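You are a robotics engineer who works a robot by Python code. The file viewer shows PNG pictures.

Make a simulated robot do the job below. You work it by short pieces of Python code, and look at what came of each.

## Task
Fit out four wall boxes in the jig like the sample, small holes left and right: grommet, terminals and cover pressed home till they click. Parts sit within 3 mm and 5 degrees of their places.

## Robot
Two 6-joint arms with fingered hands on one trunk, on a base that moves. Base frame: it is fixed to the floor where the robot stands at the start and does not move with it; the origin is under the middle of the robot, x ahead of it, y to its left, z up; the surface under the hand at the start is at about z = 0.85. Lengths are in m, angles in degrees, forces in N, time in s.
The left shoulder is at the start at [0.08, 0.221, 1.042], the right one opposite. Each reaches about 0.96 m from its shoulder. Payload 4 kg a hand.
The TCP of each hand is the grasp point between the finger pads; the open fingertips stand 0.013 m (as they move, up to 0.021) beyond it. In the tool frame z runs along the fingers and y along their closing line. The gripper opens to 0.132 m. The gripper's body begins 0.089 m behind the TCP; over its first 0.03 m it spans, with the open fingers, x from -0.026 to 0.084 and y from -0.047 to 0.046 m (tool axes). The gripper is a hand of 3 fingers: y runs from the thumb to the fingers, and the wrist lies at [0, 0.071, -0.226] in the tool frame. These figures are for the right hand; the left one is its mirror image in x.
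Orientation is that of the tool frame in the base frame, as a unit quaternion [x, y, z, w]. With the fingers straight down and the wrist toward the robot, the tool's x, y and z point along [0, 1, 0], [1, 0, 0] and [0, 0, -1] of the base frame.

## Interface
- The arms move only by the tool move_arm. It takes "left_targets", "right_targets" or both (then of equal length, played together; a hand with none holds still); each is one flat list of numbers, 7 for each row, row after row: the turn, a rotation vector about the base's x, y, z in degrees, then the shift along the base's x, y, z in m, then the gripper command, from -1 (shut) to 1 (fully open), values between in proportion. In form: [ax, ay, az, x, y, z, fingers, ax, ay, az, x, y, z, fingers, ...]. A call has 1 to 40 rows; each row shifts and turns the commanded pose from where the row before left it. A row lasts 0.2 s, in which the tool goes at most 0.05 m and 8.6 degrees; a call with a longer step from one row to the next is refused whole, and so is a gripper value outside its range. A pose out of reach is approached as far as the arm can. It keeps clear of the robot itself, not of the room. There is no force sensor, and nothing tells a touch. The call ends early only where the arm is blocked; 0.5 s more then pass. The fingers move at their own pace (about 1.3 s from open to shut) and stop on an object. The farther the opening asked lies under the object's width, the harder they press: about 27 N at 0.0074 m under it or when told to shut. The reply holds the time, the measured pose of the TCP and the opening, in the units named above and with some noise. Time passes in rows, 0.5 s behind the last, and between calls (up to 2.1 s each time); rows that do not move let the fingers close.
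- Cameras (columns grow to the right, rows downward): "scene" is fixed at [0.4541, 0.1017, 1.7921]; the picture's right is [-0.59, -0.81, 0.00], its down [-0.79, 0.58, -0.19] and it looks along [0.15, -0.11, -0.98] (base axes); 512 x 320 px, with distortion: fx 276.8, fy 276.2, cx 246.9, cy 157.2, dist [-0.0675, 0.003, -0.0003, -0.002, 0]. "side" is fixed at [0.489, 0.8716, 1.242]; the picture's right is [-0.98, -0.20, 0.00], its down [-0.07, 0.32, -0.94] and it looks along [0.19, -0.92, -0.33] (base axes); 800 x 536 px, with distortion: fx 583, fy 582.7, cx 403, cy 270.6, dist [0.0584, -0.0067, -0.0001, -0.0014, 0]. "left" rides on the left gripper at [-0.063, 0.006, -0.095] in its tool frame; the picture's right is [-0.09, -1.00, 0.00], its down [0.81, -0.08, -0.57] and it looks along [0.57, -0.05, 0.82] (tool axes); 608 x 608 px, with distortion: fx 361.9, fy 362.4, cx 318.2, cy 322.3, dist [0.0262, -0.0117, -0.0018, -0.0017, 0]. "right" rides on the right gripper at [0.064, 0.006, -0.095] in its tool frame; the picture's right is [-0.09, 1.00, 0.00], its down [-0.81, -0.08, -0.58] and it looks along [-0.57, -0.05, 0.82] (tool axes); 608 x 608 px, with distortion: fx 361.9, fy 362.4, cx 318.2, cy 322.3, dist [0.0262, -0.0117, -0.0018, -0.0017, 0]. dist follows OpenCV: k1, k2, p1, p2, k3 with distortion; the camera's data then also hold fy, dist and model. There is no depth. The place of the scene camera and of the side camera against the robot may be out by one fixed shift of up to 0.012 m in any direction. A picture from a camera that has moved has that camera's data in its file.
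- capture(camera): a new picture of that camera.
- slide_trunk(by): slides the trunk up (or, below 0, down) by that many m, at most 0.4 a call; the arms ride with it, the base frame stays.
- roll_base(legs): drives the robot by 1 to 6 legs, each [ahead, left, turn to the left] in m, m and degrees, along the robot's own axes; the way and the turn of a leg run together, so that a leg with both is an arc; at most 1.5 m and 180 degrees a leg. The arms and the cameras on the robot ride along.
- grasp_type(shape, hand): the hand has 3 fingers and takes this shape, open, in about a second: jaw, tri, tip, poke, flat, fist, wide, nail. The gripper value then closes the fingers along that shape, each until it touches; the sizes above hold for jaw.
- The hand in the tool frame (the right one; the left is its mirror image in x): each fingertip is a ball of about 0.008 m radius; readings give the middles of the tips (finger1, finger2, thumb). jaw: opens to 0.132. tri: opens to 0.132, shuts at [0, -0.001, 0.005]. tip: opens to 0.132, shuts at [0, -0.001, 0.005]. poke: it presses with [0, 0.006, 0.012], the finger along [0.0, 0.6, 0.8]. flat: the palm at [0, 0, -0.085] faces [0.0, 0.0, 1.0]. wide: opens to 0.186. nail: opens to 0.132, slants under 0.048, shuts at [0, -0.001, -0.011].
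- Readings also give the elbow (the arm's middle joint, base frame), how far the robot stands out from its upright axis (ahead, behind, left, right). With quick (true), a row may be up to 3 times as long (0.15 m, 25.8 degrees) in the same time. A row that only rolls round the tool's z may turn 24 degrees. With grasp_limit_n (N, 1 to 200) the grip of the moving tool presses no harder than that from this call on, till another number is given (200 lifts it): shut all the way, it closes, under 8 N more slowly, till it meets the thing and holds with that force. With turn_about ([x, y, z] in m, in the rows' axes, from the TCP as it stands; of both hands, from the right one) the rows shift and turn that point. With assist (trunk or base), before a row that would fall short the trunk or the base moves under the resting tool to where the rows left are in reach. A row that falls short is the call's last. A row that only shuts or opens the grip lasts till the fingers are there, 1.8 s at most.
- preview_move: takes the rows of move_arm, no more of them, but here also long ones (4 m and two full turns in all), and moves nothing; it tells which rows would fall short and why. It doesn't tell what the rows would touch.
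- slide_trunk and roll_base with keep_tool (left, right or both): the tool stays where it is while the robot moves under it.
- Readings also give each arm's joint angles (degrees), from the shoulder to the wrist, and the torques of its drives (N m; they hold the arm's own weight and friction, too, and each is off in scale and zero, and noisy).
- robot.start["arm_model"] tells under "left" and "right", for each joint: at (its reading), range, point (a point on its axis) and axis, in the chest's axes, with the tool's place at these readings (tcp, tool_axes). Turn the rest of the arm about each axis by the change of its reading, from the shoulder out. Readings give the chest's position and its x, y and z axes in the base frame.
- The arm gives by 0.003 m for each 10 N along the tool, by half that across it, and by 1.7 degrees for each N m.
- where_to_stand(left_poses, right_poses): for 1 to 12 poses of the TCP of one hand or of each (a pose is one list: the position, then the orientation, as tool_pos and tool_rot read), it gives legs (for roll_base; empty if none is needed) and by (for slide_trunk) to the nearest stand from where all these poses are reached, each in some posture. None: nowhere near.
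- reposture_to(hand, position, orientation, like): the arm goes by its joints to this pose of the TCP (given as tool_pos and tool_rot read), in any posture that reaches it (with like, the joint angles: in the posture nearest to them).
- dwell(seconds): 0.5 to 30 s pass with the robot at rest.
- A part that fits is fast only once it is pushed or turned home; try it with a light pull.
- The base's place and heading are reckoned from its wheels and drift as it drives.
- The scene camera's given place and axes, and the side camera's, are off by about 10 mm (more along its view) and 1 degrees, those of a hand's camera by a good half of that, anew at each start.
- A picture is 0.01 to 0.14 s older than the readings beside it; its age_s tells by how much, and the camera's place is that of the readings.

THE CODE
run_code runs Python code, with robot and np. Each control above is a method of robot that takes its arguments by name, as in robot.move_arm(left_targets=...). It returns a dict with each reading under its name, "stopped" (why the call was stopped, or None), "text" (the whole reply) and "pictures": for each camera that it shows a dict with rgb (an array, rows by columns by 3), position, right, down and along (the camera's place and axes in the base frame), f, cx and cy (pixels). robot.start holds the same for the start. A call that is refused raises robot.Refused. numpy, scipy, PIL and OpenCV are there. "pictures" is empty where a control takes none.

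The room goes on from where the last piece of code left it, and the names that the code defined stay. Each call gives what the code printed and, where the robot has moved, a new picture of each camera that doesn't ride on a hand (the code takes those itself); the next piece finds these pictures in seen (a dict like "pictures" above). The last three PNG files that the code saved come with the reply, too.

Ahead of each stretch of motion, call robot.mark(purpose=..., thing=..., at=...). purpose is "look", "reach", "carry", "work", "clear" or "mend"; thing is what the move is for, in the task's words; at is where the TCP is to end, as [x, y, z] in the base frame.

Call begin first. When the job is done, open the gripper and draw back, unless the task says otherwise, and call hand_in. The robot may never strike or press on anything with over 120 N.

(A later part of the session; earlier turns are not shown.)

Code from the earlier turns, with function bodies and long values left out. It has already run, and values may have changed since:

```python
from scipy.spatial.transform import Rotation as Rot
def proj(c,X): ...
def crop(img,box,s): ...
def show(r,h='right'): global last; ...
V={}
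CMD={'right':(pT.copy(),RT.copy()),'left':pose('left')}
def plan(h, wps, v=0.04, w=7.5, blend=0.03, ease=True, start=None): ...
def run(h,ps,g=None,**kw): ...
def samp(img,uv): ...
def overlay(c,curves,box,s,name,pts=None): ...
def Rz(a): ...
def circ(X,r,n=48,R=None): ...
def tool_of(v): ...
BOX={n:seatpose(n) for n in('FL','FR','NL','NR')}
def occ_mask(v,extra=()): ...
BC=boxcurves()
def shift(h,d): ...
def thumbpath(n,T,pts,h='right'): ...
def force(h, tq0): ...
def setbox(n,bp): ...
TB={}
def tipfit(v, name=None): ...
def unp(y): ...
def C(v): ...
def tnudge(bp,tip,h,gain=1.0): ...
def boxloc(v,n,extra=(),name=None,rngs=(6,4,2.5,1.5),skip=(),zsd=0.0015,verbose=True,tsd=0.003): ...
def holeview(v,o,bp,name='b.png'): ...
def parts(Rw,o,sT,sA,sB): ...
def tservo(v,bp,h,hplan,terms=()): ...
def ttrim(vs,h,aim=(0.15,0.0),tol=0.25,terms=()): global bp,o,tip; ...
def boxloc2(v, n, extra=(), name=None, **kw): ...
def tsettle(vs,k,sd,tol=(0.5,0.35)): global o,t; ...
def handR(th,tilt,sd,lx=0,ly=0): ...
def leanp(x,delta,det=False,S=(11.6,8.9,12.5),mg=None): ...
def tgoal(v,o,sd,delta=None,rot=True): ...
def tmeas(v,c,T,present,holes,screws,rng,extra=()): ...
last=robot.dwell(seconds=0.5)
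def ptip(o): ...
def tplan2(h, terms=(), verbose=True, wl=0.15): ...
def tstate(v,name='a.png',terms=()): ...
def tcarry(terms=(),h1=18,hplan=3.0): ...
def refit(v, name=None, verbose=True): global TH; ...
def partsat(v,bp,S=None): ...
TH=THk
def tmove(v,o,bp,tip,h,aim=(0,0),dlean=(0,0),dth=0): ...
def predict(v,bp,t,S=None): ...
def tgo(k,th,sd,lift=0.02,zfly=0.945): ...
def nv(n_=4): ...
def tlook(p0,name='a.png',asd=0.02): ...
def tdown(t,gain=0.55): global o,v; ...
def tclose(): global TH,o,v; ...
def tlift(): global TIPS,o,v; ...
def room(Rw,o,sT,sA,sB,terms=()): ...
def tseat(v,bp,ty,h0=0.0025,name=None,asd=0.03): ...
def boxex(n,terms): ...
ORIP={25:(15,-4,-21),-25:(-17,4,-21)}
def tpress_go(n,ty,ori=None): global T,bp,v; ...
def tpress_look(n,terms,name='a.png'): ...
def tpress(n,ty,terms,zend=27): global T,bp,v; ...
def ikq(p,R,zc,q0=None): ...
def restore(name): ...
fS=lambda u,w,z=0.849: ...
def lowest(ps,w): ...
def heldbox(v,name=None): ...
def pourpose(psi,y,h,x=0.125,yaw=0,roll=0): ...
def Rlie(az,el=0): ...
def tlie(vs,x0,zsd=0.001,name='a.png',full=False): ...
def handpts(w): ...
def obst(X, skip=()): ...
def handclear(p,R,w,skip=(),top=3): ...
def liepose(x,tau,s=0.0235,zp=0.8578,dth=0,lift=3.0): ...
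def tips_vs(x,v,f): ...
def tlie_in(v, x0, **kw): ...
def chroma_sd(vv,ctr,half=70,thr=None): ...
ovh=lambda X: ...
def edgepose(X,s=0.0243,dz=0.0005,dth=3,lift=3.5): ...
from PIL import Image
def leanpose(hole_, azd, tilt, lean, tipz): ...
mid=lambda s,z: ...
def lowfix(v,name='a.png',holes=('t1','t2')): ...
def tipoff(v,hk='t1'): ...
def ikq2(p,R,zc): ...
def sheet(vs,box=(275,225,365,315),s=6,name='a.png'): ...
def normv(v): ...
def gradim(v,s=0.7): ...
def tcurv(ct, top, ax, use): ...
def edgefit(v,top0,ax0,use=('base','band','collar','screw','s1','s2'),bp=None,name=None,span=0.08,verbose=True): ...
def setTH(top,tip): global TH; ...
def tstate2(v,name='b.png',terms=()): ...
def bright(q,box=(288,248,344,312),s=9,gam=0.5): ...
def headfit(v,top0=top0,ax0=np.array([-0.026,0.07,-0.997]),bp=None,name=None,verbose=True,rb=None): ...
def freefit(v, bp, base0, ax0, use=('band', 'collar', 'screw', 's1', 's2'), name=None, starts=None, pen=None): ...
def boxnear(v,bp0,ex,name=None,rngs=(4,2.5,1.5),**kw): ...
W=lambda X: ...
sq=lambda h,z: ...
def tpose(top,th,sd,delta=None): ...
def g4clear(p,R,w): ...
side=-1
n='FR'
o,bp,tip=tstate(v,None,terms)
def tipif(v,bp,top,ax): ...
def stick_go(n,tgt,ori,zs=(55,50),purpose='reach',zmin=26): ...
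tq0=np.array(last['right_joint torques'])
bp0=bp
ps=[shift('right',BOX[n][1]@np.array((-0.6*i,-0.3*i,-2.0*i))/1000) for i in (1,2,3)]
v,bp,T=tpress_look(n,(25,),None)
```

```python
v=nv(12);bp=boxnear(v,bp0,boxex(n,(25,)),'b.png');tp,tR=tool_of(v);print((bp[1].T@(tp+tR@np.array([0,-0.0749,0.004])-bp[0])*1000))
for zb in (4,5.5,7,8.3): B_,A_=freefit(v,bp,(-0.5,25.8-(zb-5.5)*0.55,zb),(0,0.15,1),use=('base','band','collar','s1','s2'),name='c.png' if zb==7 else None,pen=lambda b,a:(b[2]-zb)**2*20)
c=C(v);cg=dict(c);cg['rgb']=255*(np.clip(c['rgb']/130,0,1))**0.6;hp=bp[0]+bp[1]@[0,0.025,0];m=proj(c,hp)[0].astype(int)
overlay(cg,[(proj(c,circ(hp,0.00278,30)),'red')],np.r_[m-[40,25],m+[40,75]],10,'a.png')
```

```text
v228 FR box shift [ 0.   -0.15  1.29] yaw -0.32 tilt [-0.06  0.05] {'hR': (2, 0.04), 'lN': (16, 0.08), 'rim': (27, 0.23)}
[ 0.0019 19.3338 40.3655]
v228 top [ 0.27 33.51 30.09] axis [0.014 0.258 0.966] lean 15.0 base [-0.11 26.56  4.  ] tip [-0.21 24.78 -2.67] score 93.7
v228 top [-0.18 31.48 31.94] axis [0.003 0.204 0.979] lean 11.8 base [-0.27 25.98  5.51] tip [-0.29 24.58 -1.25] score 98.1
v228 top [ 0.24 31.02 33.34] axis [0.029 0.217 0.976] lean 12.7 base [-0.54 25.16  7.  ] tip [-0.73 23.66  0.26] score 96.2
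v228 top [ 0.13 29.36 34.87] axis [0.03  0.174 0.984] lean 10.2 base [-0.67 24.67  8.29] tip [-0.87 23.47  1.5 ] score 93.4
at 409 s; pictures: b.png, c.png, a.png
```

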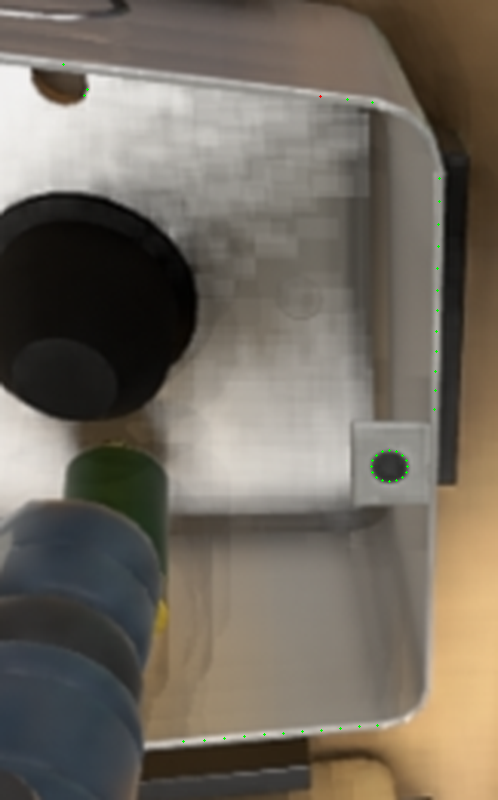

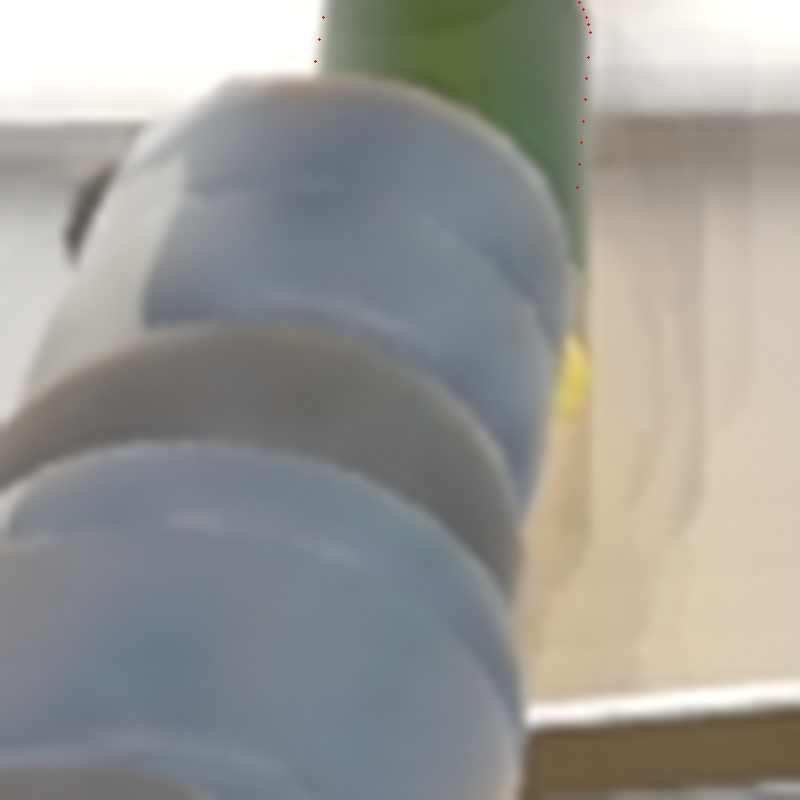

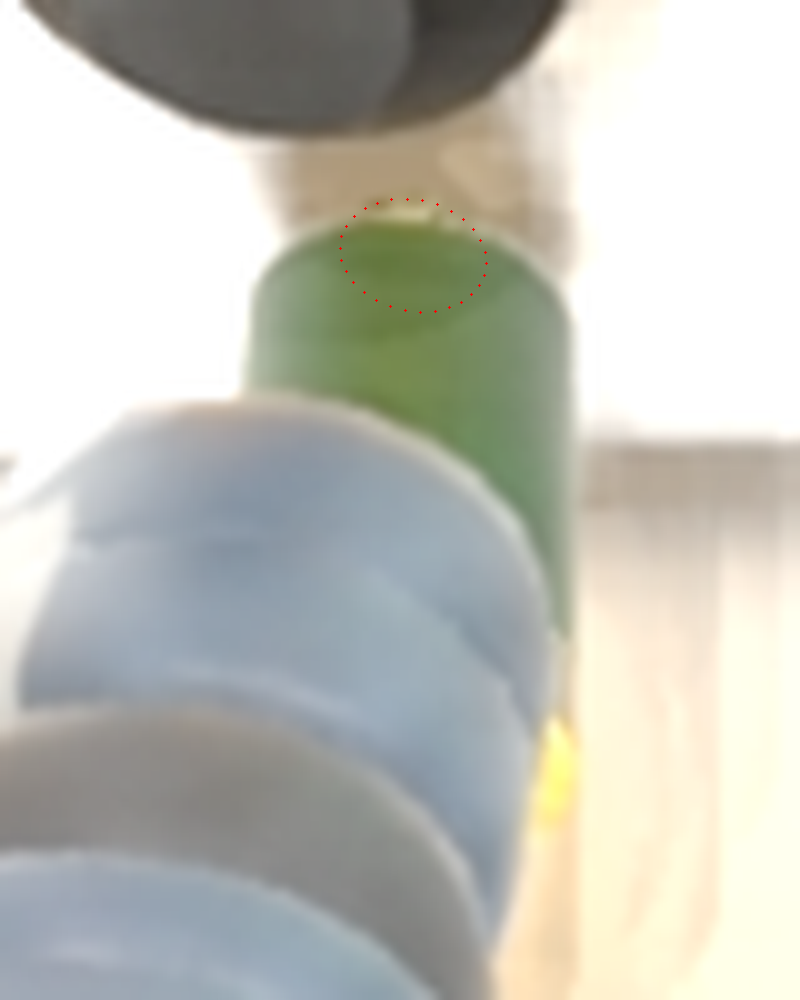

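```python
c224=V['v224']['cmd'];T224=np.array([2.55,23.34,51.14])
fr=lambda q:(c224[0]+BOX[n][1]@(np.array(q,float)-T224)/1000,c224[1])
print(BOX[n][1].T@(CMD['right'][0]-c224[0])*1000+T224)
ps=[fr(q) for q in ((-1.2,19,39.5),(-0.6,19.5,45),(-0.5,21.5,49.5),(-0.5,24.5,50))]
robot.mark(purpose='mend',thing='terminal',at=list(map(float,ps[-1][0])))
run('right',ps)
v=nv(8);bp=boxnear(v,bp0,boxex(n,(25,)),'b.png');tp,tR=tool_of(v);T=(bp[1].T@(tp+tR@np.array([0,-0.0749,0.004])-bp[0])*1000);print(T)
for zb in (4,5.5,7): B_,A_=freefit(v,bp,(-0.5,26.3-(zb-5.5)*0.55,zb),(0,0.15,1),use=('base','band','collar','s1','s2'),name='a.png' if zb==7 else None,pen=lambda b,a:(b[2]-zb)**2*20)
```

```text
[-2.0995 18.8951 35.1969]
stopped: None | t 410.1 | right [0.4724, -0.0159, 0.9421] [-0.692, 0.698, 0.152, -0.104] open 0.1314 q [-24.8, 10.0, 0.0, 86.4, -5.2, -77.6, -153.1] chest [0.002, 0.0016, 1.5411]
   meas-cmd mm [ 0.3 -0.9 -0.7] deg [-0.26 -0.08  0.04] tq [-0.12, 11.92, -0.91, 6.48, 0.05, 0.15, 0.09]
v229 FR box shift [ 0.42 -0.28 -0.39] yaw 0.04 tilt [-0.24 -0.03] {'hR': (10, 0.09), 'lN': (16, 0.1), 'rim': (24, 0.25)}
[-2.4773 24.0666 49.5371]
v229 top [ 0.77 31.82 29.77] axis [0.026 0.296 0.955] lean 17.3 base [ 0.07 23.83  3.99] tip [-0.11 21.79 -2.6 ] score 157.5
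v229 top [ 1.64 30.77 31.36] axis [0.069 0.28  0.958] lean 16.7 base [-0.22 23.22  5.5 ] tip [-0.7  21.29 -1.1 ] score 155.2
v229 top [ 1.75 29.99 32.86] axis [0.083 0.274 0.958] lean 16.6 base [-0.48 22.6   6.99] tip [-1.05 20.71  0.38] score 154.9
at 410 s; pictures: scene, side, b.png, a.png
```

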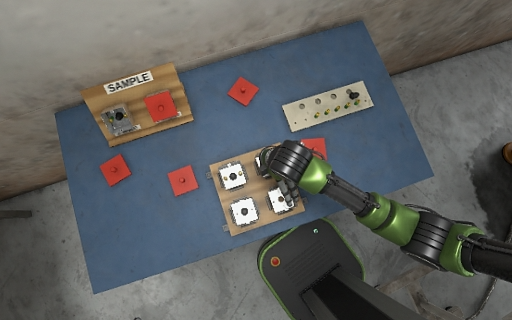

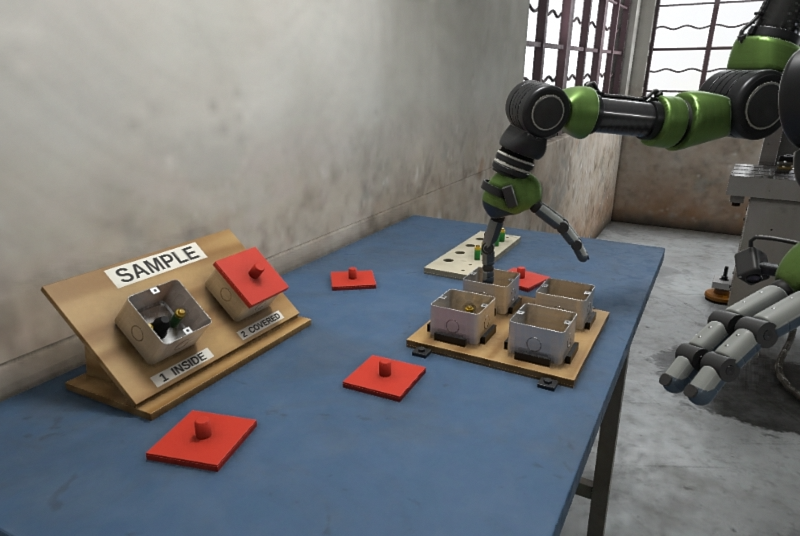

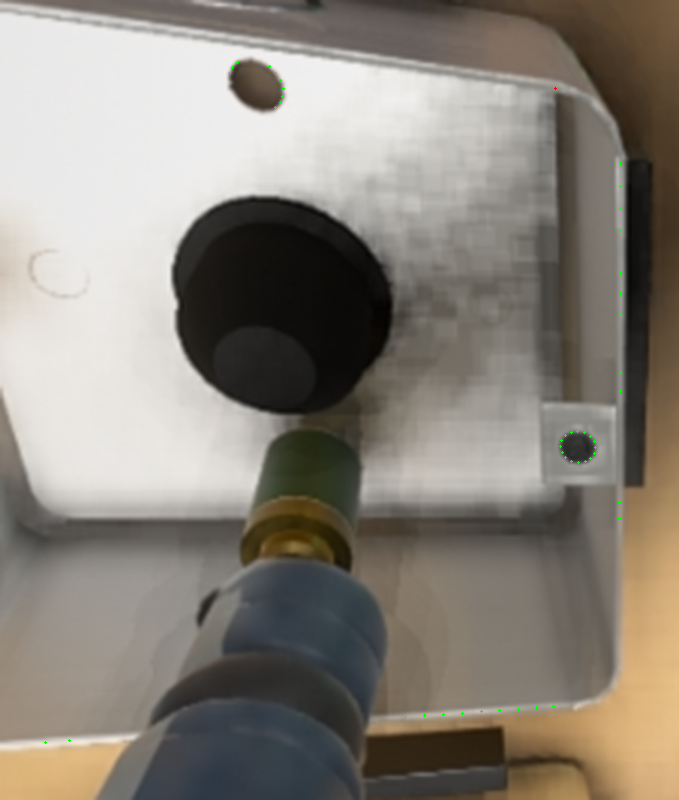

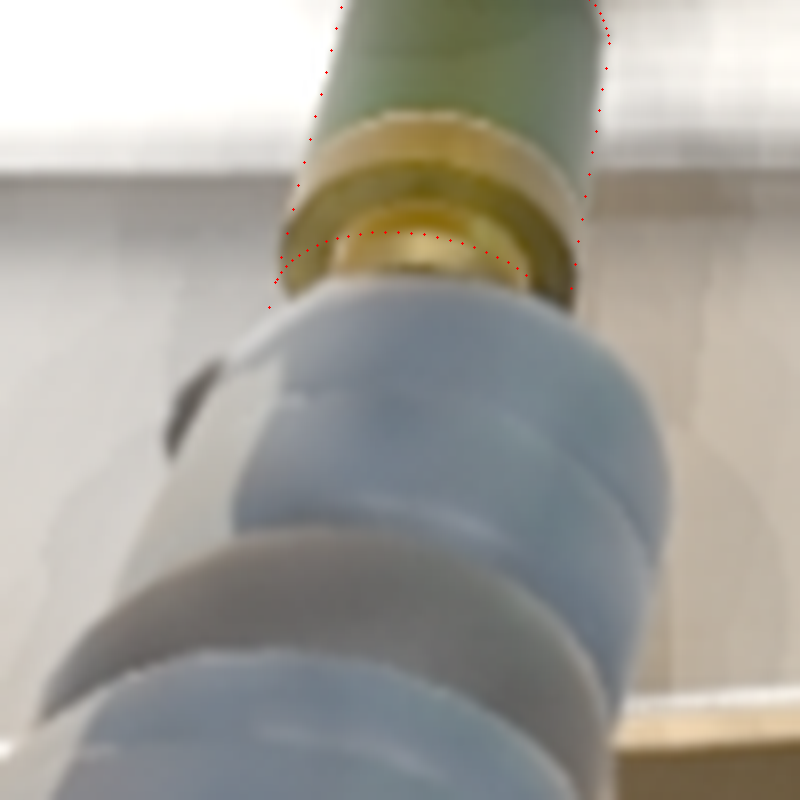

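```python
tseat(v,bp,25,0.003,'a.png');tseat(v,bp,25,0.005)
for zb in (2,4): B_,A_=freefit(v,bp,(0,25,zb),(0,0,1),use=('base','band','collar','s1','s2'),pen=lambda b,a:(b[2]-zb)**2*20)
```

```text
v229 terminal at y 25 base height 3.53 lean [-0.1 -1. ] off [0.1  0.01] res 0.13 n 77
v229 terminal at y 25 base height 3.53 lean [-0.1 -1. ] off [0.1  0.01] res 0.13 n 77
v229 top [ 0.31 25.   28.98] axis [-0.003 -0.02   1.   ] lean 1.2 base [ 0.39 25.55  1.99] tip [ 0.41 25.69 -4.91] score 243.9
v229 top [ 0.73 27.26 30.83] axis [0.025 0.107 0.994] lean 6.3 base [ 0.05 24.36  3.99] tip [-0.12 23.61 -2.87] score 225.6
at 410 s; pictures: a.png
```

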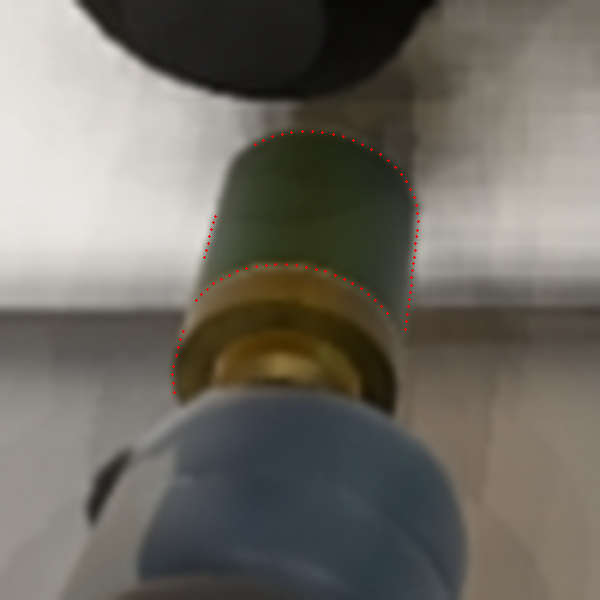

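```python
def tpress2(n,ty,terms,zend=27,lift=0.022):
    global v,bp,T
    tq0=np.array(last['right_joint torques']);sg=np.sign(ty)
    hd=np.radians(ORIP[ty][0]);dr=np.array([np.cos(hd),np.sin(hd)])*0.2
    ps=thumbpath(n,T,[(*(np.array([0,ty-0.4*sg])-dr*max(0,41-z)),z) for z in (45,41.5,38,34,30,zend)])
    robot.mark(purpose='work',thing='terminal',at=list(map(float,ps[-1][0])))
    run('right',ps);print('force',force('right',tq0));b0=bp
    v=nv();bp=boxnear(v,b0,boxex(n,terms),None,skip=('hL',) if ty>0 else ('hR',));tp,tR=tool_of(v);print('   thumb',(bp[1].T@(tp+tR@np.array([0,-0.0749,0.004])-bp[0])*1000).round(2));tseat(v,bp,ty,0.002,'a.png')
    top=thumbpath(n,T,[(0,0,0)]);ps=[(CMD['right'][0]+[0,0,z]+BOX[n][1]@np.r_[dr*min(z,0.014),0],CMD['right'][1]) for z in (0.006,0.014,lift)]
    robot.mark(purpose='clear',thing='terminal',at=list(map(float,ps[-1][0])))
    run('right',ps)
    v=nv(8);bp=boxnear(v,b0,boxex(n,terms),None,skip=('hL',) if ty>0 else ('hR',));tp,tR=tool_of(v);T=(bp[1].T@(tp+tR@np.array([0,-0.0749,0.004])-bp[0])*1000);print('   thumb',T.round(2));tseat(v,bp,ty,0.002,'b.png')
tpress2(n,25,(25,))
```

```text
stopped: None | t 411.8 | right [0.4753, -0.0171, 0.9286] [-0.694, 0.7, 0.14, -0.089] open 0.1312 q [-25.0, 9.5, 0.0, 84.6, -6.1, -73.4, -152.4] chest [0.0002, 0.0009, 1.5416]
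   meas-cmd mm [ 3.5 -1.9  8.3] deg [-0.05 -2.3  -0.08] tq [-0.39, 3.92, -1.5, 0.82, 0.22, -0.29, 0.06]
force [ 2.1278  0.0839 15.077 ]
v230 FR box shift [-1.04  0.13  0.65] yaw -0.06 tilt [-0.2  -0.04] {'hR': (4, 0.04), 'lN': (16, 0.11), 'rim': (26, 0.23)}
   thumb [ 1.5  25.49 37.73]
v230 terminal at y 25 base height 2.93 lean [-0.3 -1.6] off [0.01 0.01] res 0.11 n 75
stopped: None | t 413.0 | right [0.476, -0.0184, 0.9445] [-0.692, 0.698, 0.152, -0.104] open 0.1315 q [-24.6, 10.4, 0.0, 86.1, -5.1, -77.6, -153.3] chest [0.0026, 0.0004, 1.5409]
   meas-cmd mm [ 1.4 -3.2  2.2] deg [-0.26 -0.08  0.04] tq [0.39, 11.88, -1.85, 7.04, 0.17, 0.15, -0.11]
v231 FR box shift [-3.72  1.2  -0.47] yaw 4.02 tilt [0.06 5.08] {'hR': (5, 0.01), 'lN': (5, 0.22), 'rim': (16, 0.24)}
   thumb [-0.42 23.16 51.46]
v231 terminal at y 25 base height 1.97 lean [ 3.4 -0.5] off [0.01 0.  ] res 0.13 n 32
at 413 s; pictures: scene, side, a.png, b.png
```

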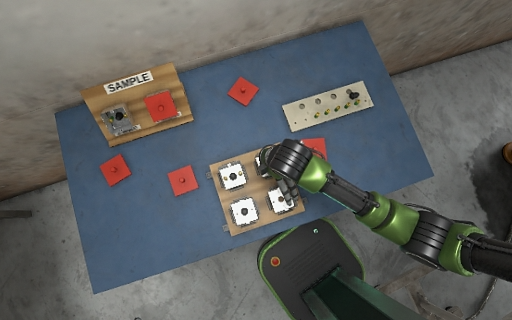

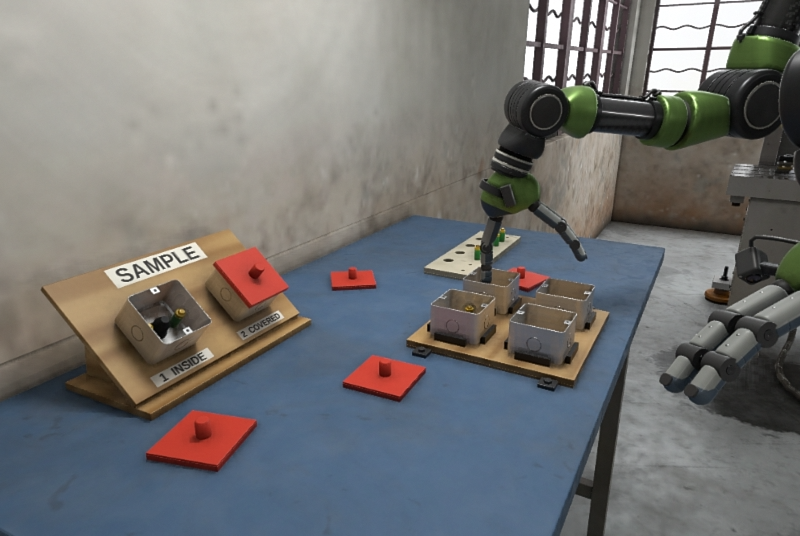

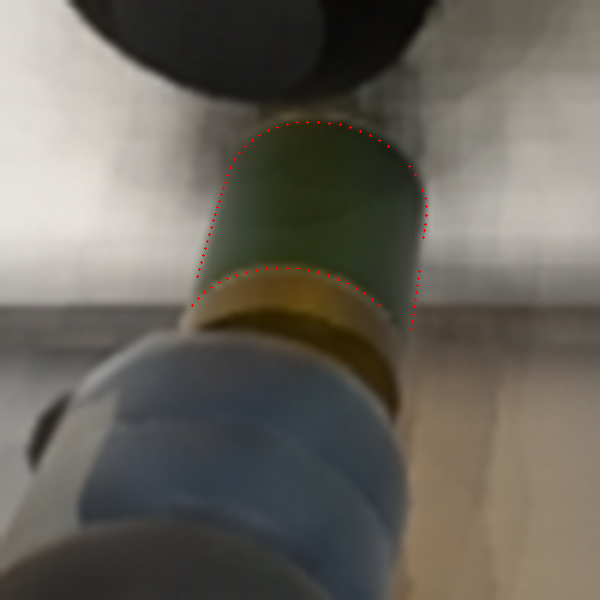

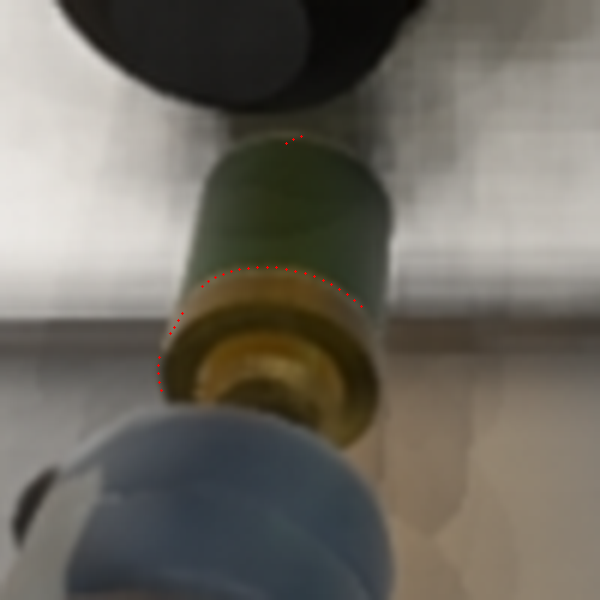

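```python
def boxscore(v,bp,M):
    c=C(v);sc=0
    for nm,X,d in BC:
        if nm=='hC': continue
        P=lambda e:proj(c,bp[0]+(X+e*d)@bp[1].T);u0=P(0);ok=(u0>6).all(1)&(u0<601).all(1);iu=np.clip(u0.round().astype(int),0,607)
        if nm!='rim': ok&=M[iu[:,1],iu[:,0]]==0
        if ok.sum()<3: continue
        S=lambda e:samp(c['rgb'],P(e)[ok]).mean(1)
        if nm=='rim': sc+=np.clip(S(0)-(S(0.0014)+S(-0.0014))/2,0,30).sum()
        elif nm[0]=='l': sc+=np.clip(S(0.0006)-S(-0.0006),-30,30).sum()
    return sc
def boxloc2(v,n,extra=(),name=None,**kw):
    keep=BOX[n];best=None;M=occ_mask(v,extra)
    try:
        for d in ([0,0],[0,.002],[0,-.002],[.002,0],[-.002,0],[.002,-.0035],[-.002,-.0035],[0.002,0.0035]):
            for rngs in ((6,4,2.5,1.5),(3,2,1.5)):
                BOX[n]=(keep[0]+keep[1]@np.r_[d,0],keep[1]);bp=boxloc(v,n,extra,None,verbose=False,rngs=rngs,**kw)
                yaw=np.degrees(np.arctan2(*(keep[1].T@bp[1])[[1,0],0]));tl=np.degrees(np.hypot(*bp[1][:2,2]))
                sc=boxscore(v,bp,M)-300*max(0,tl-0.6)-100*max(0,abs(yaw)-2.5)-100*max(0,abs(bp[0][2]-keep[0][2])*1000-2.2)
                if best is None or sc>best[0]+15: best=(sc,bp)
        BOX[n]=(best[1][0],Rz(np.degrees(np.arctan2(best[1][1][1,0],best[1][1][0,0]))));bp=boxloc(v,n,extra,name,verbose=False,rngs=(2,1.5),**kw)
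    finally: BOX[n]=keep
    d=keep[1].T@(bp[0]-keep[0])*1000;print(v,n,'box moved (box axes)',d.round(2),'yaw %.2f'%np.degrees(np.arctan2(*(keep[1].T@bp[1])[[1,0],0])),'tilt',np.degrees(bp[1][:2,2]).round(2),'score %d'%best[0]);return bp
import time;t0=time.time()
for q in ('v229','v230','v231'):
    b_=boxloc2(q,n,boxex(n,(25,)),'a.png',skip=('hL',));tseat(q,b_,25,0.003,'b.png')
print(time.time()-t0)
for q in ('v156','v158'):
    b_=boxloc2(q,'FL',boxex('FL',(25,)),skip=('hL',));tseat(q,b_,25,0.003)
```

```text
v229 FR box moved (box axes) [ 0.64 -0.39 -0.61] yaw 0.00 tilt [-0.03  0.25] score 1601
v229 terminal at y 25 base height 3.55 lean [-0.1 -1. ] off [0.1  0.01] res 0.13 n 77
v230 FR box moved (box axes) [-0.39 -0.59  0.11] yaw -0.09 tilt [-0.05  0.17] score 1680
v230 terminal at y 25 base height 2.92 lean [-0.3 -1.6] off [-0.    0.02] res 0.11 n 75
v231 FR box moved (box axes) [-1.41 -0.28 -0.34] yaw -0.06 tilt [0.03 0.12] score 1737
v231 terminal at y 25 base height 2.80 lean [-0.3 -1.3] off [0.02 0.  ] res 0.11 n 55
16.528603315353394
v156 FL box moved (box axes) [-0.81 -0.74 -0.29] yaw -0.02 tilt [-0.05  0.38] score 1649
v156 terminal at y 25 base height 4.07 lean [ 0.  -1.2] off [-0.31  0.02] res 0.13 n 80
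v158 FL box moved (box axes) [-0.67 -0.91 -0.87] yaw -0.07 tilt [-0.03  0.28] score 1761
v158 terminal at y 25 base height 2.97 lean [-0.4 -1.5] off [0.04 0.01] res 0.15 n 71
at 413 s; pictures: a.png, b.png
```

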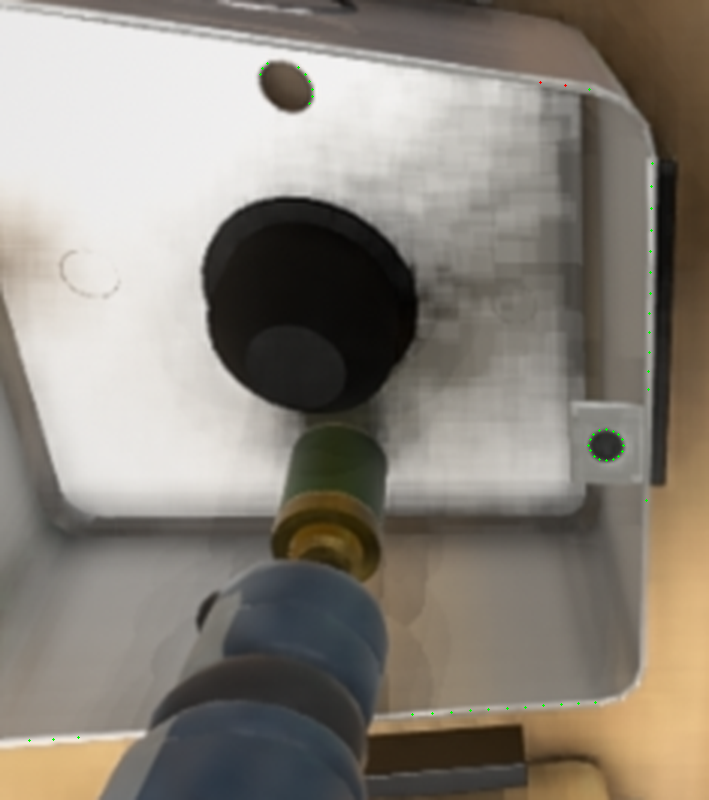

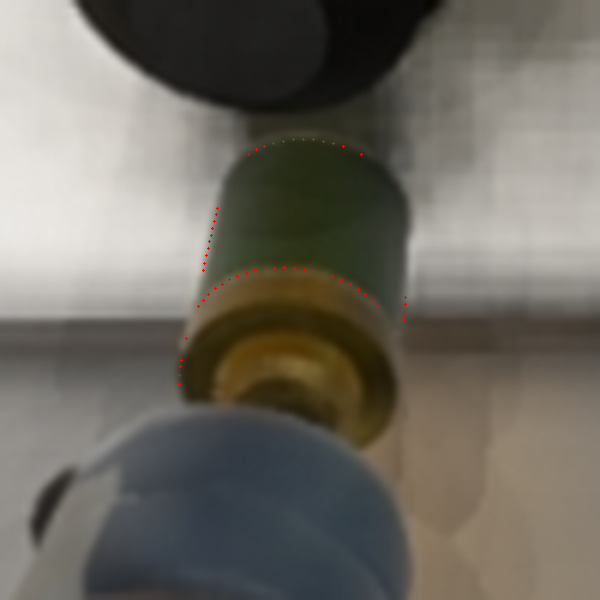

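```python
setbox('FR',boxloc2('v231','FR',boxex('FR',(25,)),skip=('hL',)))
def tdown(t,gain=0.55):
    global v,o
    e=t[0]-CMD['right'][0];assert np.abs(e[:2]).max()<0.004;p=CMD['right'][0]+e*[gain,gain,1]+[0,0,-0.0002]
    run('right',[(p+[0,0,z],t[1]) for z in (0.007,0.002,0)])
    for i in range(3):
        v,o=tlook(o[0]);t=tgoal(v,o,side,rot=False);e=(t[0]-CMD['right'][0])*1000
        if np.hypot(e[0],e[1])<0.75 and -0.55<e[2]<0.8: return True
        if i<2: run('right',[t,t])
    return False
k='t3';side=1;n='FR';hole=-25;terms=(25,)
tgo(k,-36,side)
v,o=tlook(TB[k]);t=tgoal(v,o,side)
ok=tdown(t);print(ok)
```

```text
v231 FR box moved (box axes) [-1.41 -0.28 -0.34] yaw -0.06 tilt [0.03 0.12] score 1737
ik err 0.0000 min [ -25.    9.   73.  -22.  -80. -153.] max [   2.   13.   90.   -5.  -58. -139.]
stopped: None | t 415.7 | right [0.5831, -0.2696, 0.9091] [-0.455, 0.89, 0.036, -0.025] open 0.0156 q [2.0, 12.9, 0.0, 76.1, -22.0, -60.7, -140.4] chest [0.0031, 0.0003, 1.541]
   meas-cmd mm [ 1.2 -3.   1.4] deg [-0.3   0.24  0.09] tq [-0.46, 12.11, -1.27, 7.0, -0.22, 0.43, 0.03]
v232 fix [ 0.6   1.04 -0.07] [0.16 0.14 0.04] ['e+', 'e-', 'f+', 'h2', 'h3', 'st2'] 0.16
v232 terminal [ 0.577  -0.2742  0.8622] axis [-0.001 -0.005  1.   ] lean 0.3 top in tool [ 6.69  1.06 18.44] [ 0.013  0.087 -0.996] res 0.09 n [28, 33, 28, 29]
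   move [ -1.79   1.68 -14.96] top in tool [ 6.69  1.06 18.44] want [ 7.15 -0.03  3.3 ]
stopped: None | t 416.8 | right [0.582, -0.2689, 0.8941] [-0.455, 0.89, 0.036, -0.025] open 0.0163 q [1.9, 13.0, 0.0, 73.4, -22.6, -58.4, -139.1] chest [0.0032, 0.0002, 1.541]
   meas-cmd mm [ 1.1 -3.2  1.6] deg [-0.4   0.47  0.04] tq [-0.32, 11.8, -1.48, 6.77, -0.32, 0.44, 0.04]
v233 fix [ 0.61 -0.49  0.86] [0.19 0.28 0.07] ['e+', 'e-', 'f+', 'h1', 'h2', 'h3', 'st1'] 0.19
v233 terminal [ 0.577  -0.2743  0.8622] axis [ 0.006 -0.001  1.   ] lean 0.4 top in tool [6.51 0.24 3.41] [ 0.008  0.086 -0.996] res 0.09 n [28, 41, 28, 20]
   move [ 0.16  0.68 -0.1 ] top in tool [6.51 0.24 3.41] want [ 7.15 -0.02  3.3 ]
True
at 417 s; pictures: scene, side, a.png
```

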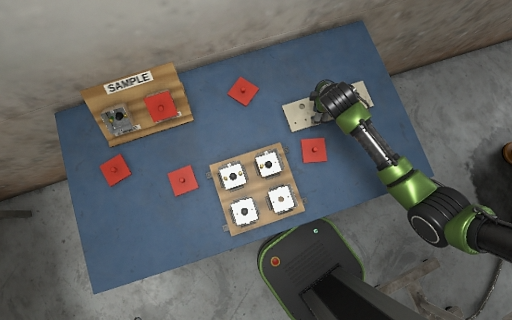

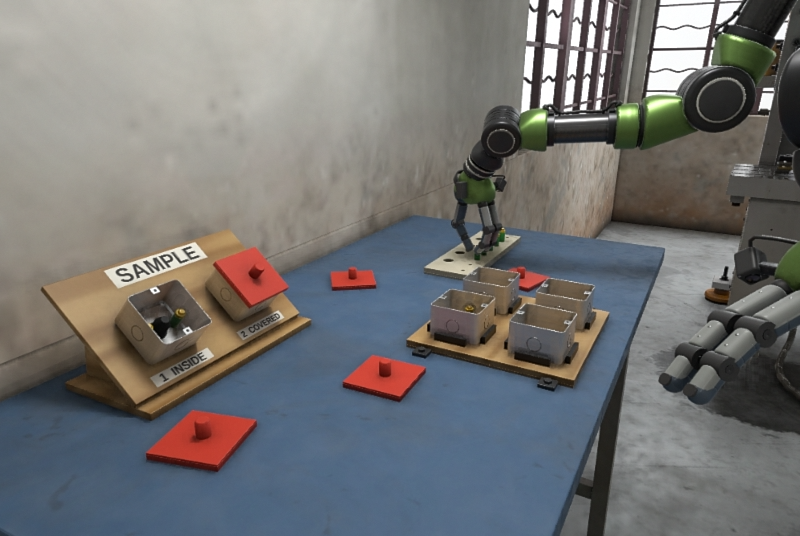

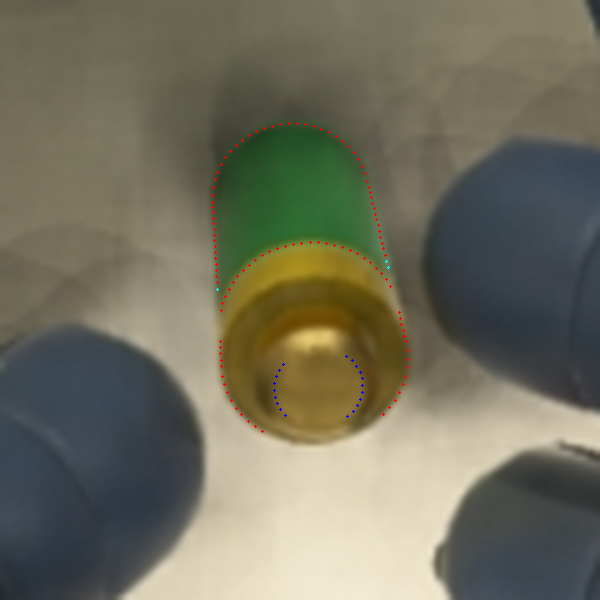

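```python
run('right',[t,t]);v,o=tlook(o[0]);t=tgoal(v,o,side,rot=False)
e=(t[0]-CMD['right'][0])*1000
if np.hypot(e[0],e[1])<0.8 and -0.6<e[2]<0.9: f=tclose()
```

```text
stopped: None | t 417.2 | right [0.5819, -0.2688, 0.8939] [-0.455, 0.89, 0.036, -0.025] open 0.0163 q [1.9, 13.0, 0.0, 73.4, -22.7, -58.3, -139.1] chest [0.0031, 0.0002, 1.541]
   meas-cmd mm [ 1.8 -3.8  1.2] deg [-0.4   0.47  0.04] tq [0.25, 12.06, -1.63, 7.01, -0.18, 0.34, -0.05]
v234 fix [ 0.53 -0.47  0.78] [0.2  0.27 0.07] ['e+', 'e-', 'f+', 'h1', 'h2', 'h3', 'st1'] 0.18
v234 terminal [ 0.577  -0.2743  0.8622] axis [ 0.006 -0.002  1.   ] lean 0.3 top in tool [6.56 0.07 3.13] [ 0.009  0.086 -0.996] res 0.08 n [28, 44, 28, 0]
   move [0.29 0.52 0.17] top in tool [6.56 0.07 3.13] want [ 7.15 -0.02  3.3 ]
stopped: None | t 418.7 | right [0.5819, -0.2688, 0.8939] [-0.455, 0.89, 0.036, -0.025] open 0.008 q [1.9, 13.0, 0.0, 73.4, -22.7, -58.3, -139.1] chest [0.0031, 0.0002, 1.541]
   meas-cmd mm [ 1.8 -3.8  1.2] deg [-0.4   0.47  0.04] tq [-0.1, 12.46, -1.28, 6.94, -0.24, 0.45, -0.01]
v235 fix [ 0.7  -0.41  0.88] [0.18 0.32 0.03] ['e+', 'e-', 'f+', 'h2', 'h3', 'st1'] 0.20
v235 terminal [ 0.5765 -0.2741  0.8622] axis [ 0.017 -0.003  1.   ] lean 1.0 top in tool [6.57 0.35 3.21] [ 0.004  0.076 -0.997] res 0.08 n [28, 19, 21, 24]
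(array([315.55, 287.6 ]), np.float64(3.01), 0.07)
   tips A,B,T (y,z) [[12.64, 4.57], [10.96, 5.42], [-12.24, 3.77]] read [ 12.5  10.7 -12.3]
at 419 s; pictures: scene, side, a.png
```

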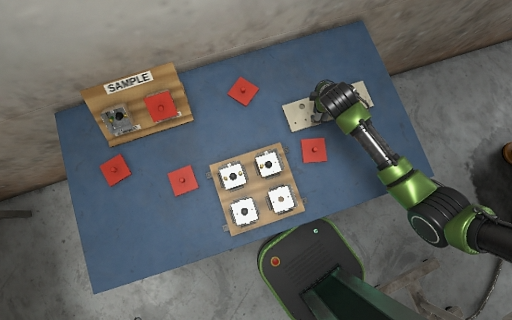

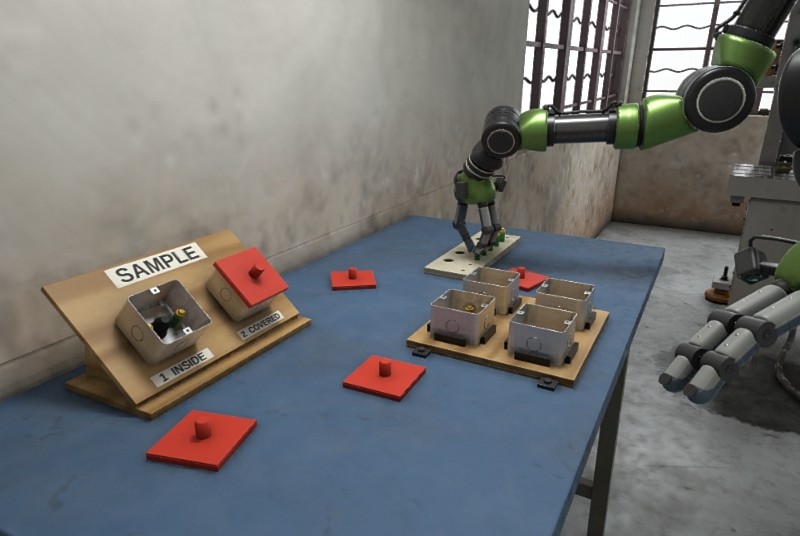

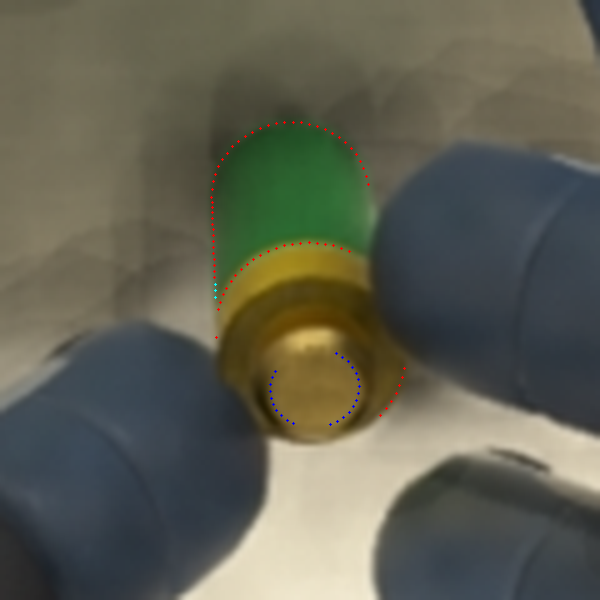

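```python
ok=tlift();print(ok)
def edgestate(v,bp=None,name='a.png',use=('base','band','collar','screw','s1','s2')):
    global TH
    TH=edgefit(v,TH[0]+TH[1][:,2]*0.027,TH[1][:,2],use=use,bp=bp,name=name,span=0.05);return TH
if ok:
    edgestate(v,name=None);E1=TH
    ps=tcarry(terms,h1=42,hplan=8.0);run('right',ps)
    v=nv();edgestate(v,BOX[n]);o,bp,tip=tstate2(v,'b.png',terms);f=tipfit(v)
```

```text
stopped: None | t 419.7 | right [0.5823, -0.2677, 0.9079] [-0.455, 0.89, 0.035, -0.024] open 0.0079 q [1.8, 12.5, 0.0, 76.6, -22.1, -60.9, -140.1] chest [0.003, 0.0003, 1.541]
   meas-cmd mm [ 2.2 -2.7 -0.8] deg [-0.45  0.32  0.04] tq [-0.19, 12.5, -1.09, 7.35, -0.11, 0.28, -0.03]
v236 fix [ 0.62  1.72 -0.95] [ 0.05  0.27 -0.03] ['e+', 'e-', 'f+', 'h2', 'h3', 'st2', 'st3'] 0.21
v236 terminal [ 0.5761 -0.2733  0.8773] axis [ 0.025 -0.005  1.   ] lean 1.5 top in tool [6.64 0.39 3.22] [-0.001  0.065 -0.998] res 0.09 n [28, 17, 20, 26]
   screw (array([315.55, 287.4 ]), np.float64(3.03), 0.11)
   tips A,B,T (y,z) [[12.59, 4.14], [10.93, 5.53], [-12.1, 3.89]] read [ 12.   10.7 -12.3]
True
v236 top [6.71 0.36 3.22] axis [-0.007  0.069 -0.998] tip [ 6.93 -1.93 36.14] score 291.5 {'base': 33, 'band': 23, 'collar': 24, 'screw': 48, 's1': 14, 's2': 0}
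   h 8.0 th, lean [-19.2  -2.3   0.7] [  1.3 -18.4  45.5] [[1.3, 0.7, 1.9], [0.2, 0.2, 0.4]]
ik err 0.0000 min [ -27.    8.   80.  -34.  -80. -142.] max [   2.   12.   91.  -21.  -63. -115.]
stopped: None | t 422.9 | right [0.5328, -0.059, 0.945] [-0.458, 0.889, 0.011, -0.004] open 0.0073 q [-26.4, 9.6, 0.0, 85.8, -34.3, -77.1, -115.7] chest [0.0021, -0.0002, 1.5417]
   meas-cmd mm [ 1.7 -1.2  2. ] deg [-0.42 -0.01 -0.06] tq [0.32, 12.35, -1.16, 7.19, -0.47, 0.31, 0.04]
v237 top [6.75 0.98 3.22] axis [ 0.032  0.131 -0.991] tip [ 5.7  -3.34 35.92] score 282.9 {'base': 33, 'band': 23, 'collar': 20, 'screw': 34, 's1': 13, 's2': 0}
v237 FR box moved (box axes) [ 1.46 -0.23 -0.51] yaw 0.06 tilt [-0.02  0.03] score 1805
   pin tip from hole [ 2.86 -0.54 43.58] lean [-6.5 -0.1] tcp [  2.3 -19.6  80.9] room [19.6 19.1 25.9] [19.1 19.3 24.1]
   tips A,B,T (y,z) [[12.92, 5.09], [10.07, 5.44], [-11.55, 3.5]] read [ 12.1  10.2 -10.6]
at 423 s; pictures: scene, side, a.png, b.png
```

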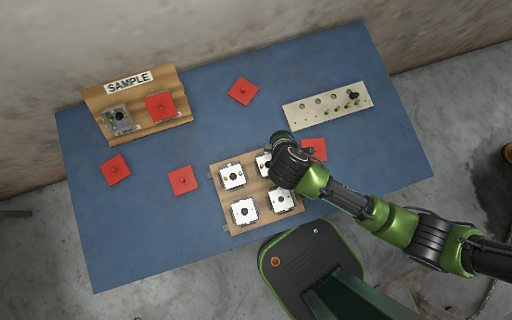

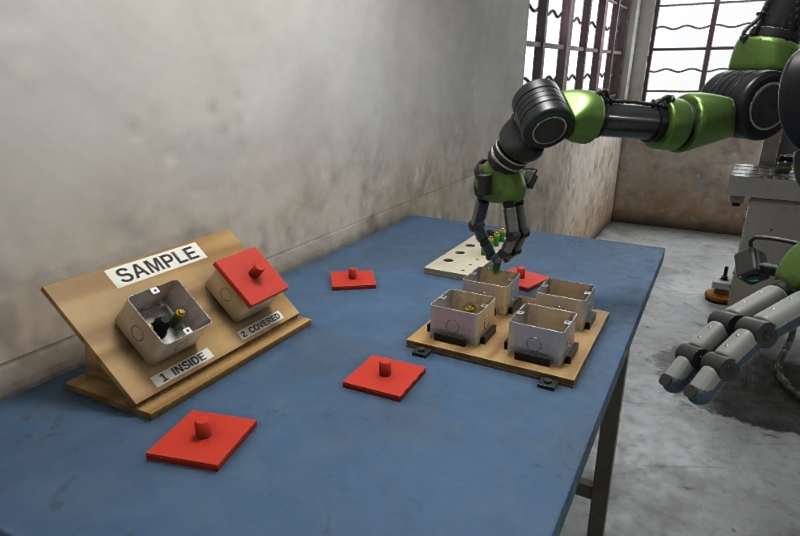

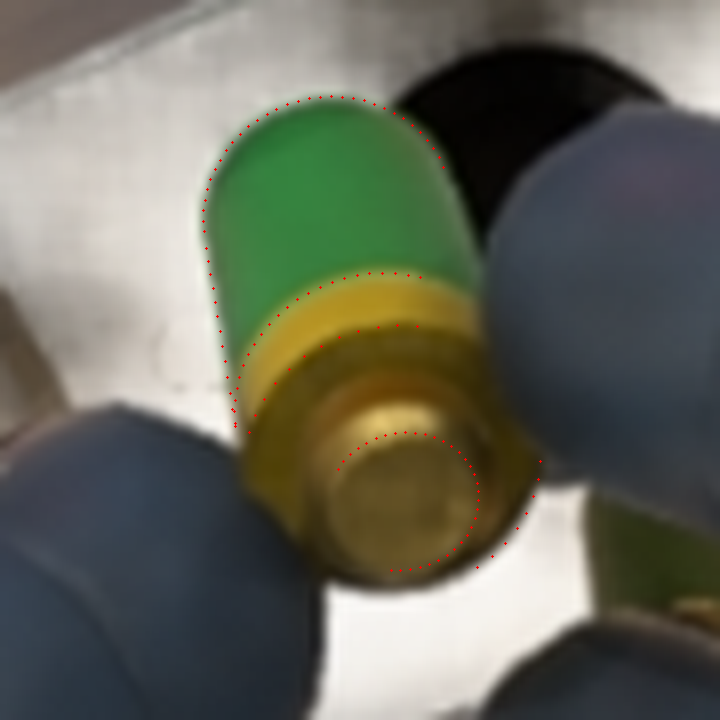

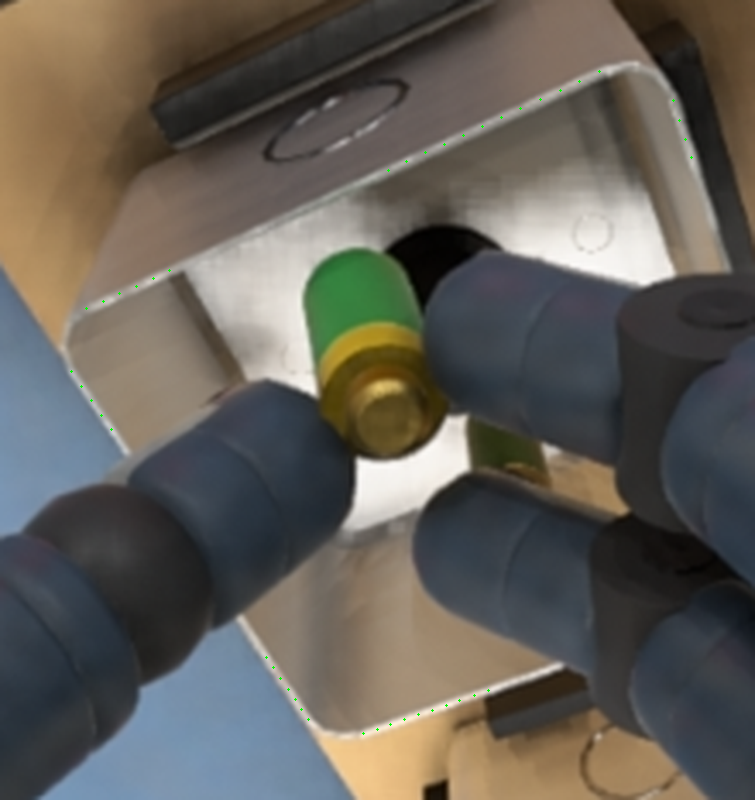

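```python
def sample(tag):
    global v
    v=nv(2);P_=edgefit(v,np.array([6.7,0.6,3.22])/1000,np.array([0.01,0.095,-0.995]),bp=BOX[n],span=0.05,verbose=False);top=(P_[0]+P_[1][:,2]*0.027)*1000;tp2=(P_[0]-P_[1][:,2]*0.006)*1000
    print(tag,v,last['clock'],'top',top[:2].round(2),'tip',tp2[:2].round(2),'s %.2f lat %.2f'%(tp2[:2]@[.45,.89],tp2[:2]@[.89,-.45]),end='');tipfit(v)
import io,contextlib
def quiet(f,*a,**k_):
    with contextlib.redirect_stdout(io.StringIO()): return f(*a,**k_)
for i in range(3):
    r=robot.dwell(seconds=0.5);quiet(show,r,'right');sample('2.5N')
quiet(run,'right',[CMD['right']],grasp_limit_n=4.0);sample('4N')
for i in range(3):
    r=robot.dwell(seconds=0.5);quiet(show,r,'right');sample('4N')
```

```text
2.5N v238 423.4 top [6.75 0.92] tip [ 5.74 -3.28] s -0.34 lat 6.59   tips A,B,T (y,z) [[12.85, 4.94], [10.07, 5.41], [-11.57, 3.45]] read [ 12.1  10.2 -10.6]
2.5N v239 423.9 top [6.76 0.92] tip [ 5.75 -3.28] s -0.33 lat 6.60   tips A,B,T (y,z) [[12.87, 5.0], [10.08, 5.41], [-11.55, 3.51]] read [ 12.1  10.2 -10.6]
2.5N v240 424.4 top [6.79 0.54] tip [ 5.78 -3.61] s -0.61 lat 6.77   tips A,B,T (y,z) [[12.25, 4.87], [10.07, 5.43], [-11.73, 3.62]] read [ 11.5  10.2 -10.6]
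4N v241 424.6 top [6.83 0.59] tip [ 5.79 -3.59] s -0.59 lat 6.77   tips A,B,T (y,z) [[12.26, 4.92], [10.07, 5.43], [-11.75, 3.63]] read [ 11.5  10.2 -10.6]
4N v242 425.1 top [6.79 0.54] tip [ 5.78 -3.61] s -0.62 lat 6.77   tips A,B,T (y,z) [[12.27, 4.99], [10.07, 5.42], [-11.74, 3.62]] read [ 11.5  10.2 -10.6]
4N v243 425.6 top [6.79 0.54] tip [ 5.78 -3.61] s -0.62 lat 6.77   tips A,B,T (y,z) [[12.28, 4.99], [10.07, 5.41], [-11.74, 3.64]] read [ 11.5  10.2 -10.6]
4N v244 426.1 top [6.79 0.54] tip [ 5.77 -3.6 ] s -0.61 lat 6.76   tips A,B,T (y,z) [[12.28, 4.99], [10.07, 5.43], [-11.74, 3.63]] read [ 11.5  10.2 -10.6]
at 426 s; pictures: scene, side
```

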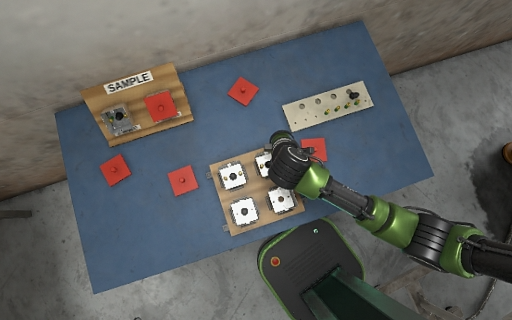

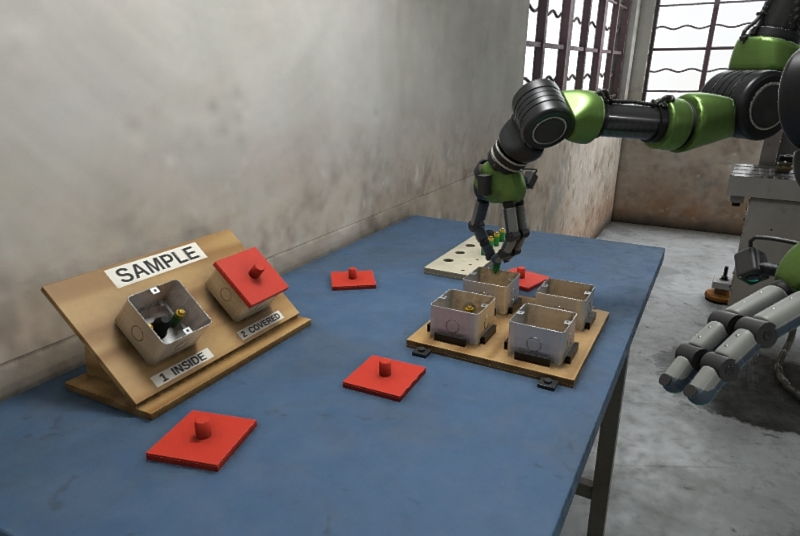

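```python
setTH((6.75,0.45,3.22),(6.3,-2.8));TIPS=(12.0,12.4,10.9)
o,bp,tip=tstate2(v,None,terms)
t=tservo(v,bp,11.5,8.0,terms);t=(t[0]+bp[1]@[0,0.0002,0],t[1]);print((t[0]-CMD['right'][0])*1000,np.degrees(Rot.from_matrix(t[1]@CMD['right'][1].T).as_rotvec()))
ps=plan('right',[(t[0]+[0,0,0.016],t[1]),t],v=0.008,w=1.5,ease=True,blend=0.002);print(len(ps));run('right',ps)
v=nv(8);o,bp,tip=tstate2(v,'b.png',terms);f=tipfit(v);print(partsat(v,bp))
top0=np.array([6.75,0.5,3.22])/1000
for q in ('v236','v237','v244'): headfit(q,top0,np.array([0.012,0.098,-0.995]),rb=True)
headfit(v,top0,np.array([0.012,0.098,-0.995]),bp=bp,rb=True,name='a.png')
```

```text
v244 FR box moved (box axes) [ 1.44 -0.32 -0.39] yaw 0.07 tilt [-0.02  0.03] score 1786
   pin tip from hole [ 2.32 -0.86 43.25] lean [-4.4  0.3] tcp [  2.5 -19.5  80.7] room [19.5 18.9 25.9] [18.9 19.1 24. ]
   h 8.0 th, lean [-23.1  -3.    2.9] [  1.5 -17.2  45.1] [[1.5, 1.2, 2.4], [0.1, 0.6, 1.4]]
[ -0.2318   2.6164 -32.0615] [-1.8504  1.9568 -4.0005]
7
stopped: None | t 427.9 | right [0.532, -0.0561, 0.9131] [-0.426, 0.904, 0.004, -0.027] open 0.0069 q [-27.5, 12.5, 0.0, 76.8, -36.8, -77.2, -109.3] chest [0.0023, -0.0002, 1.5417]
   meas-cmd mm [ 1.1 -0.9  2.1] deg [-0.53  0.07 -0.06] tq [0.15, 11.8, -1.12, 6.16, -0.52, 0.27, 0.08]
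v245 FR box moved (box axes) [0.47 0.67 0.36] yaw 0.03 tilt [-0.    0.07] score 1972
   pin tip from hole [-0.95  0.94 12.25] lean [-2.9  3. ] tcp [  0.6 -16.2  49.3] room [3.4 3.2 4.9] [2.  2.3 3.1]
   tips A,B,T (y,z) [[12.33, 4.59], [9.92, 5.78], [-11.71, 3.53]] read [ 11.5  10.2 -10.6]
[[9.0, 5.0, 12.4, 15.6], [6.4, 6.0, 7.6, 19.8], [13.4, 24.7, 6.9, 7.3]]
v236 screw [6.59 0.61] band [6.88 0.02] r 6.10 (35, 0.1) tip [ 7.79 -1.8 ]
v237 screw [6.88 1.25] band [6.86 0.34] r 6.10 (33, 0.06) tip [ 6.79 -2.51]
v244 screw [7.03 0.63] band [ 6.92 -0.1 ] r 6.10 (34, 0.06) tip [ 6.59 -2.39]
v245 screw [6.85 0.55] band [ 6.41 -0.4 ] r 6.10 (28, 0.26) tip [ 5.04 -3.39]
at 428 s; pictures: scene, side, b.png, a.png
```

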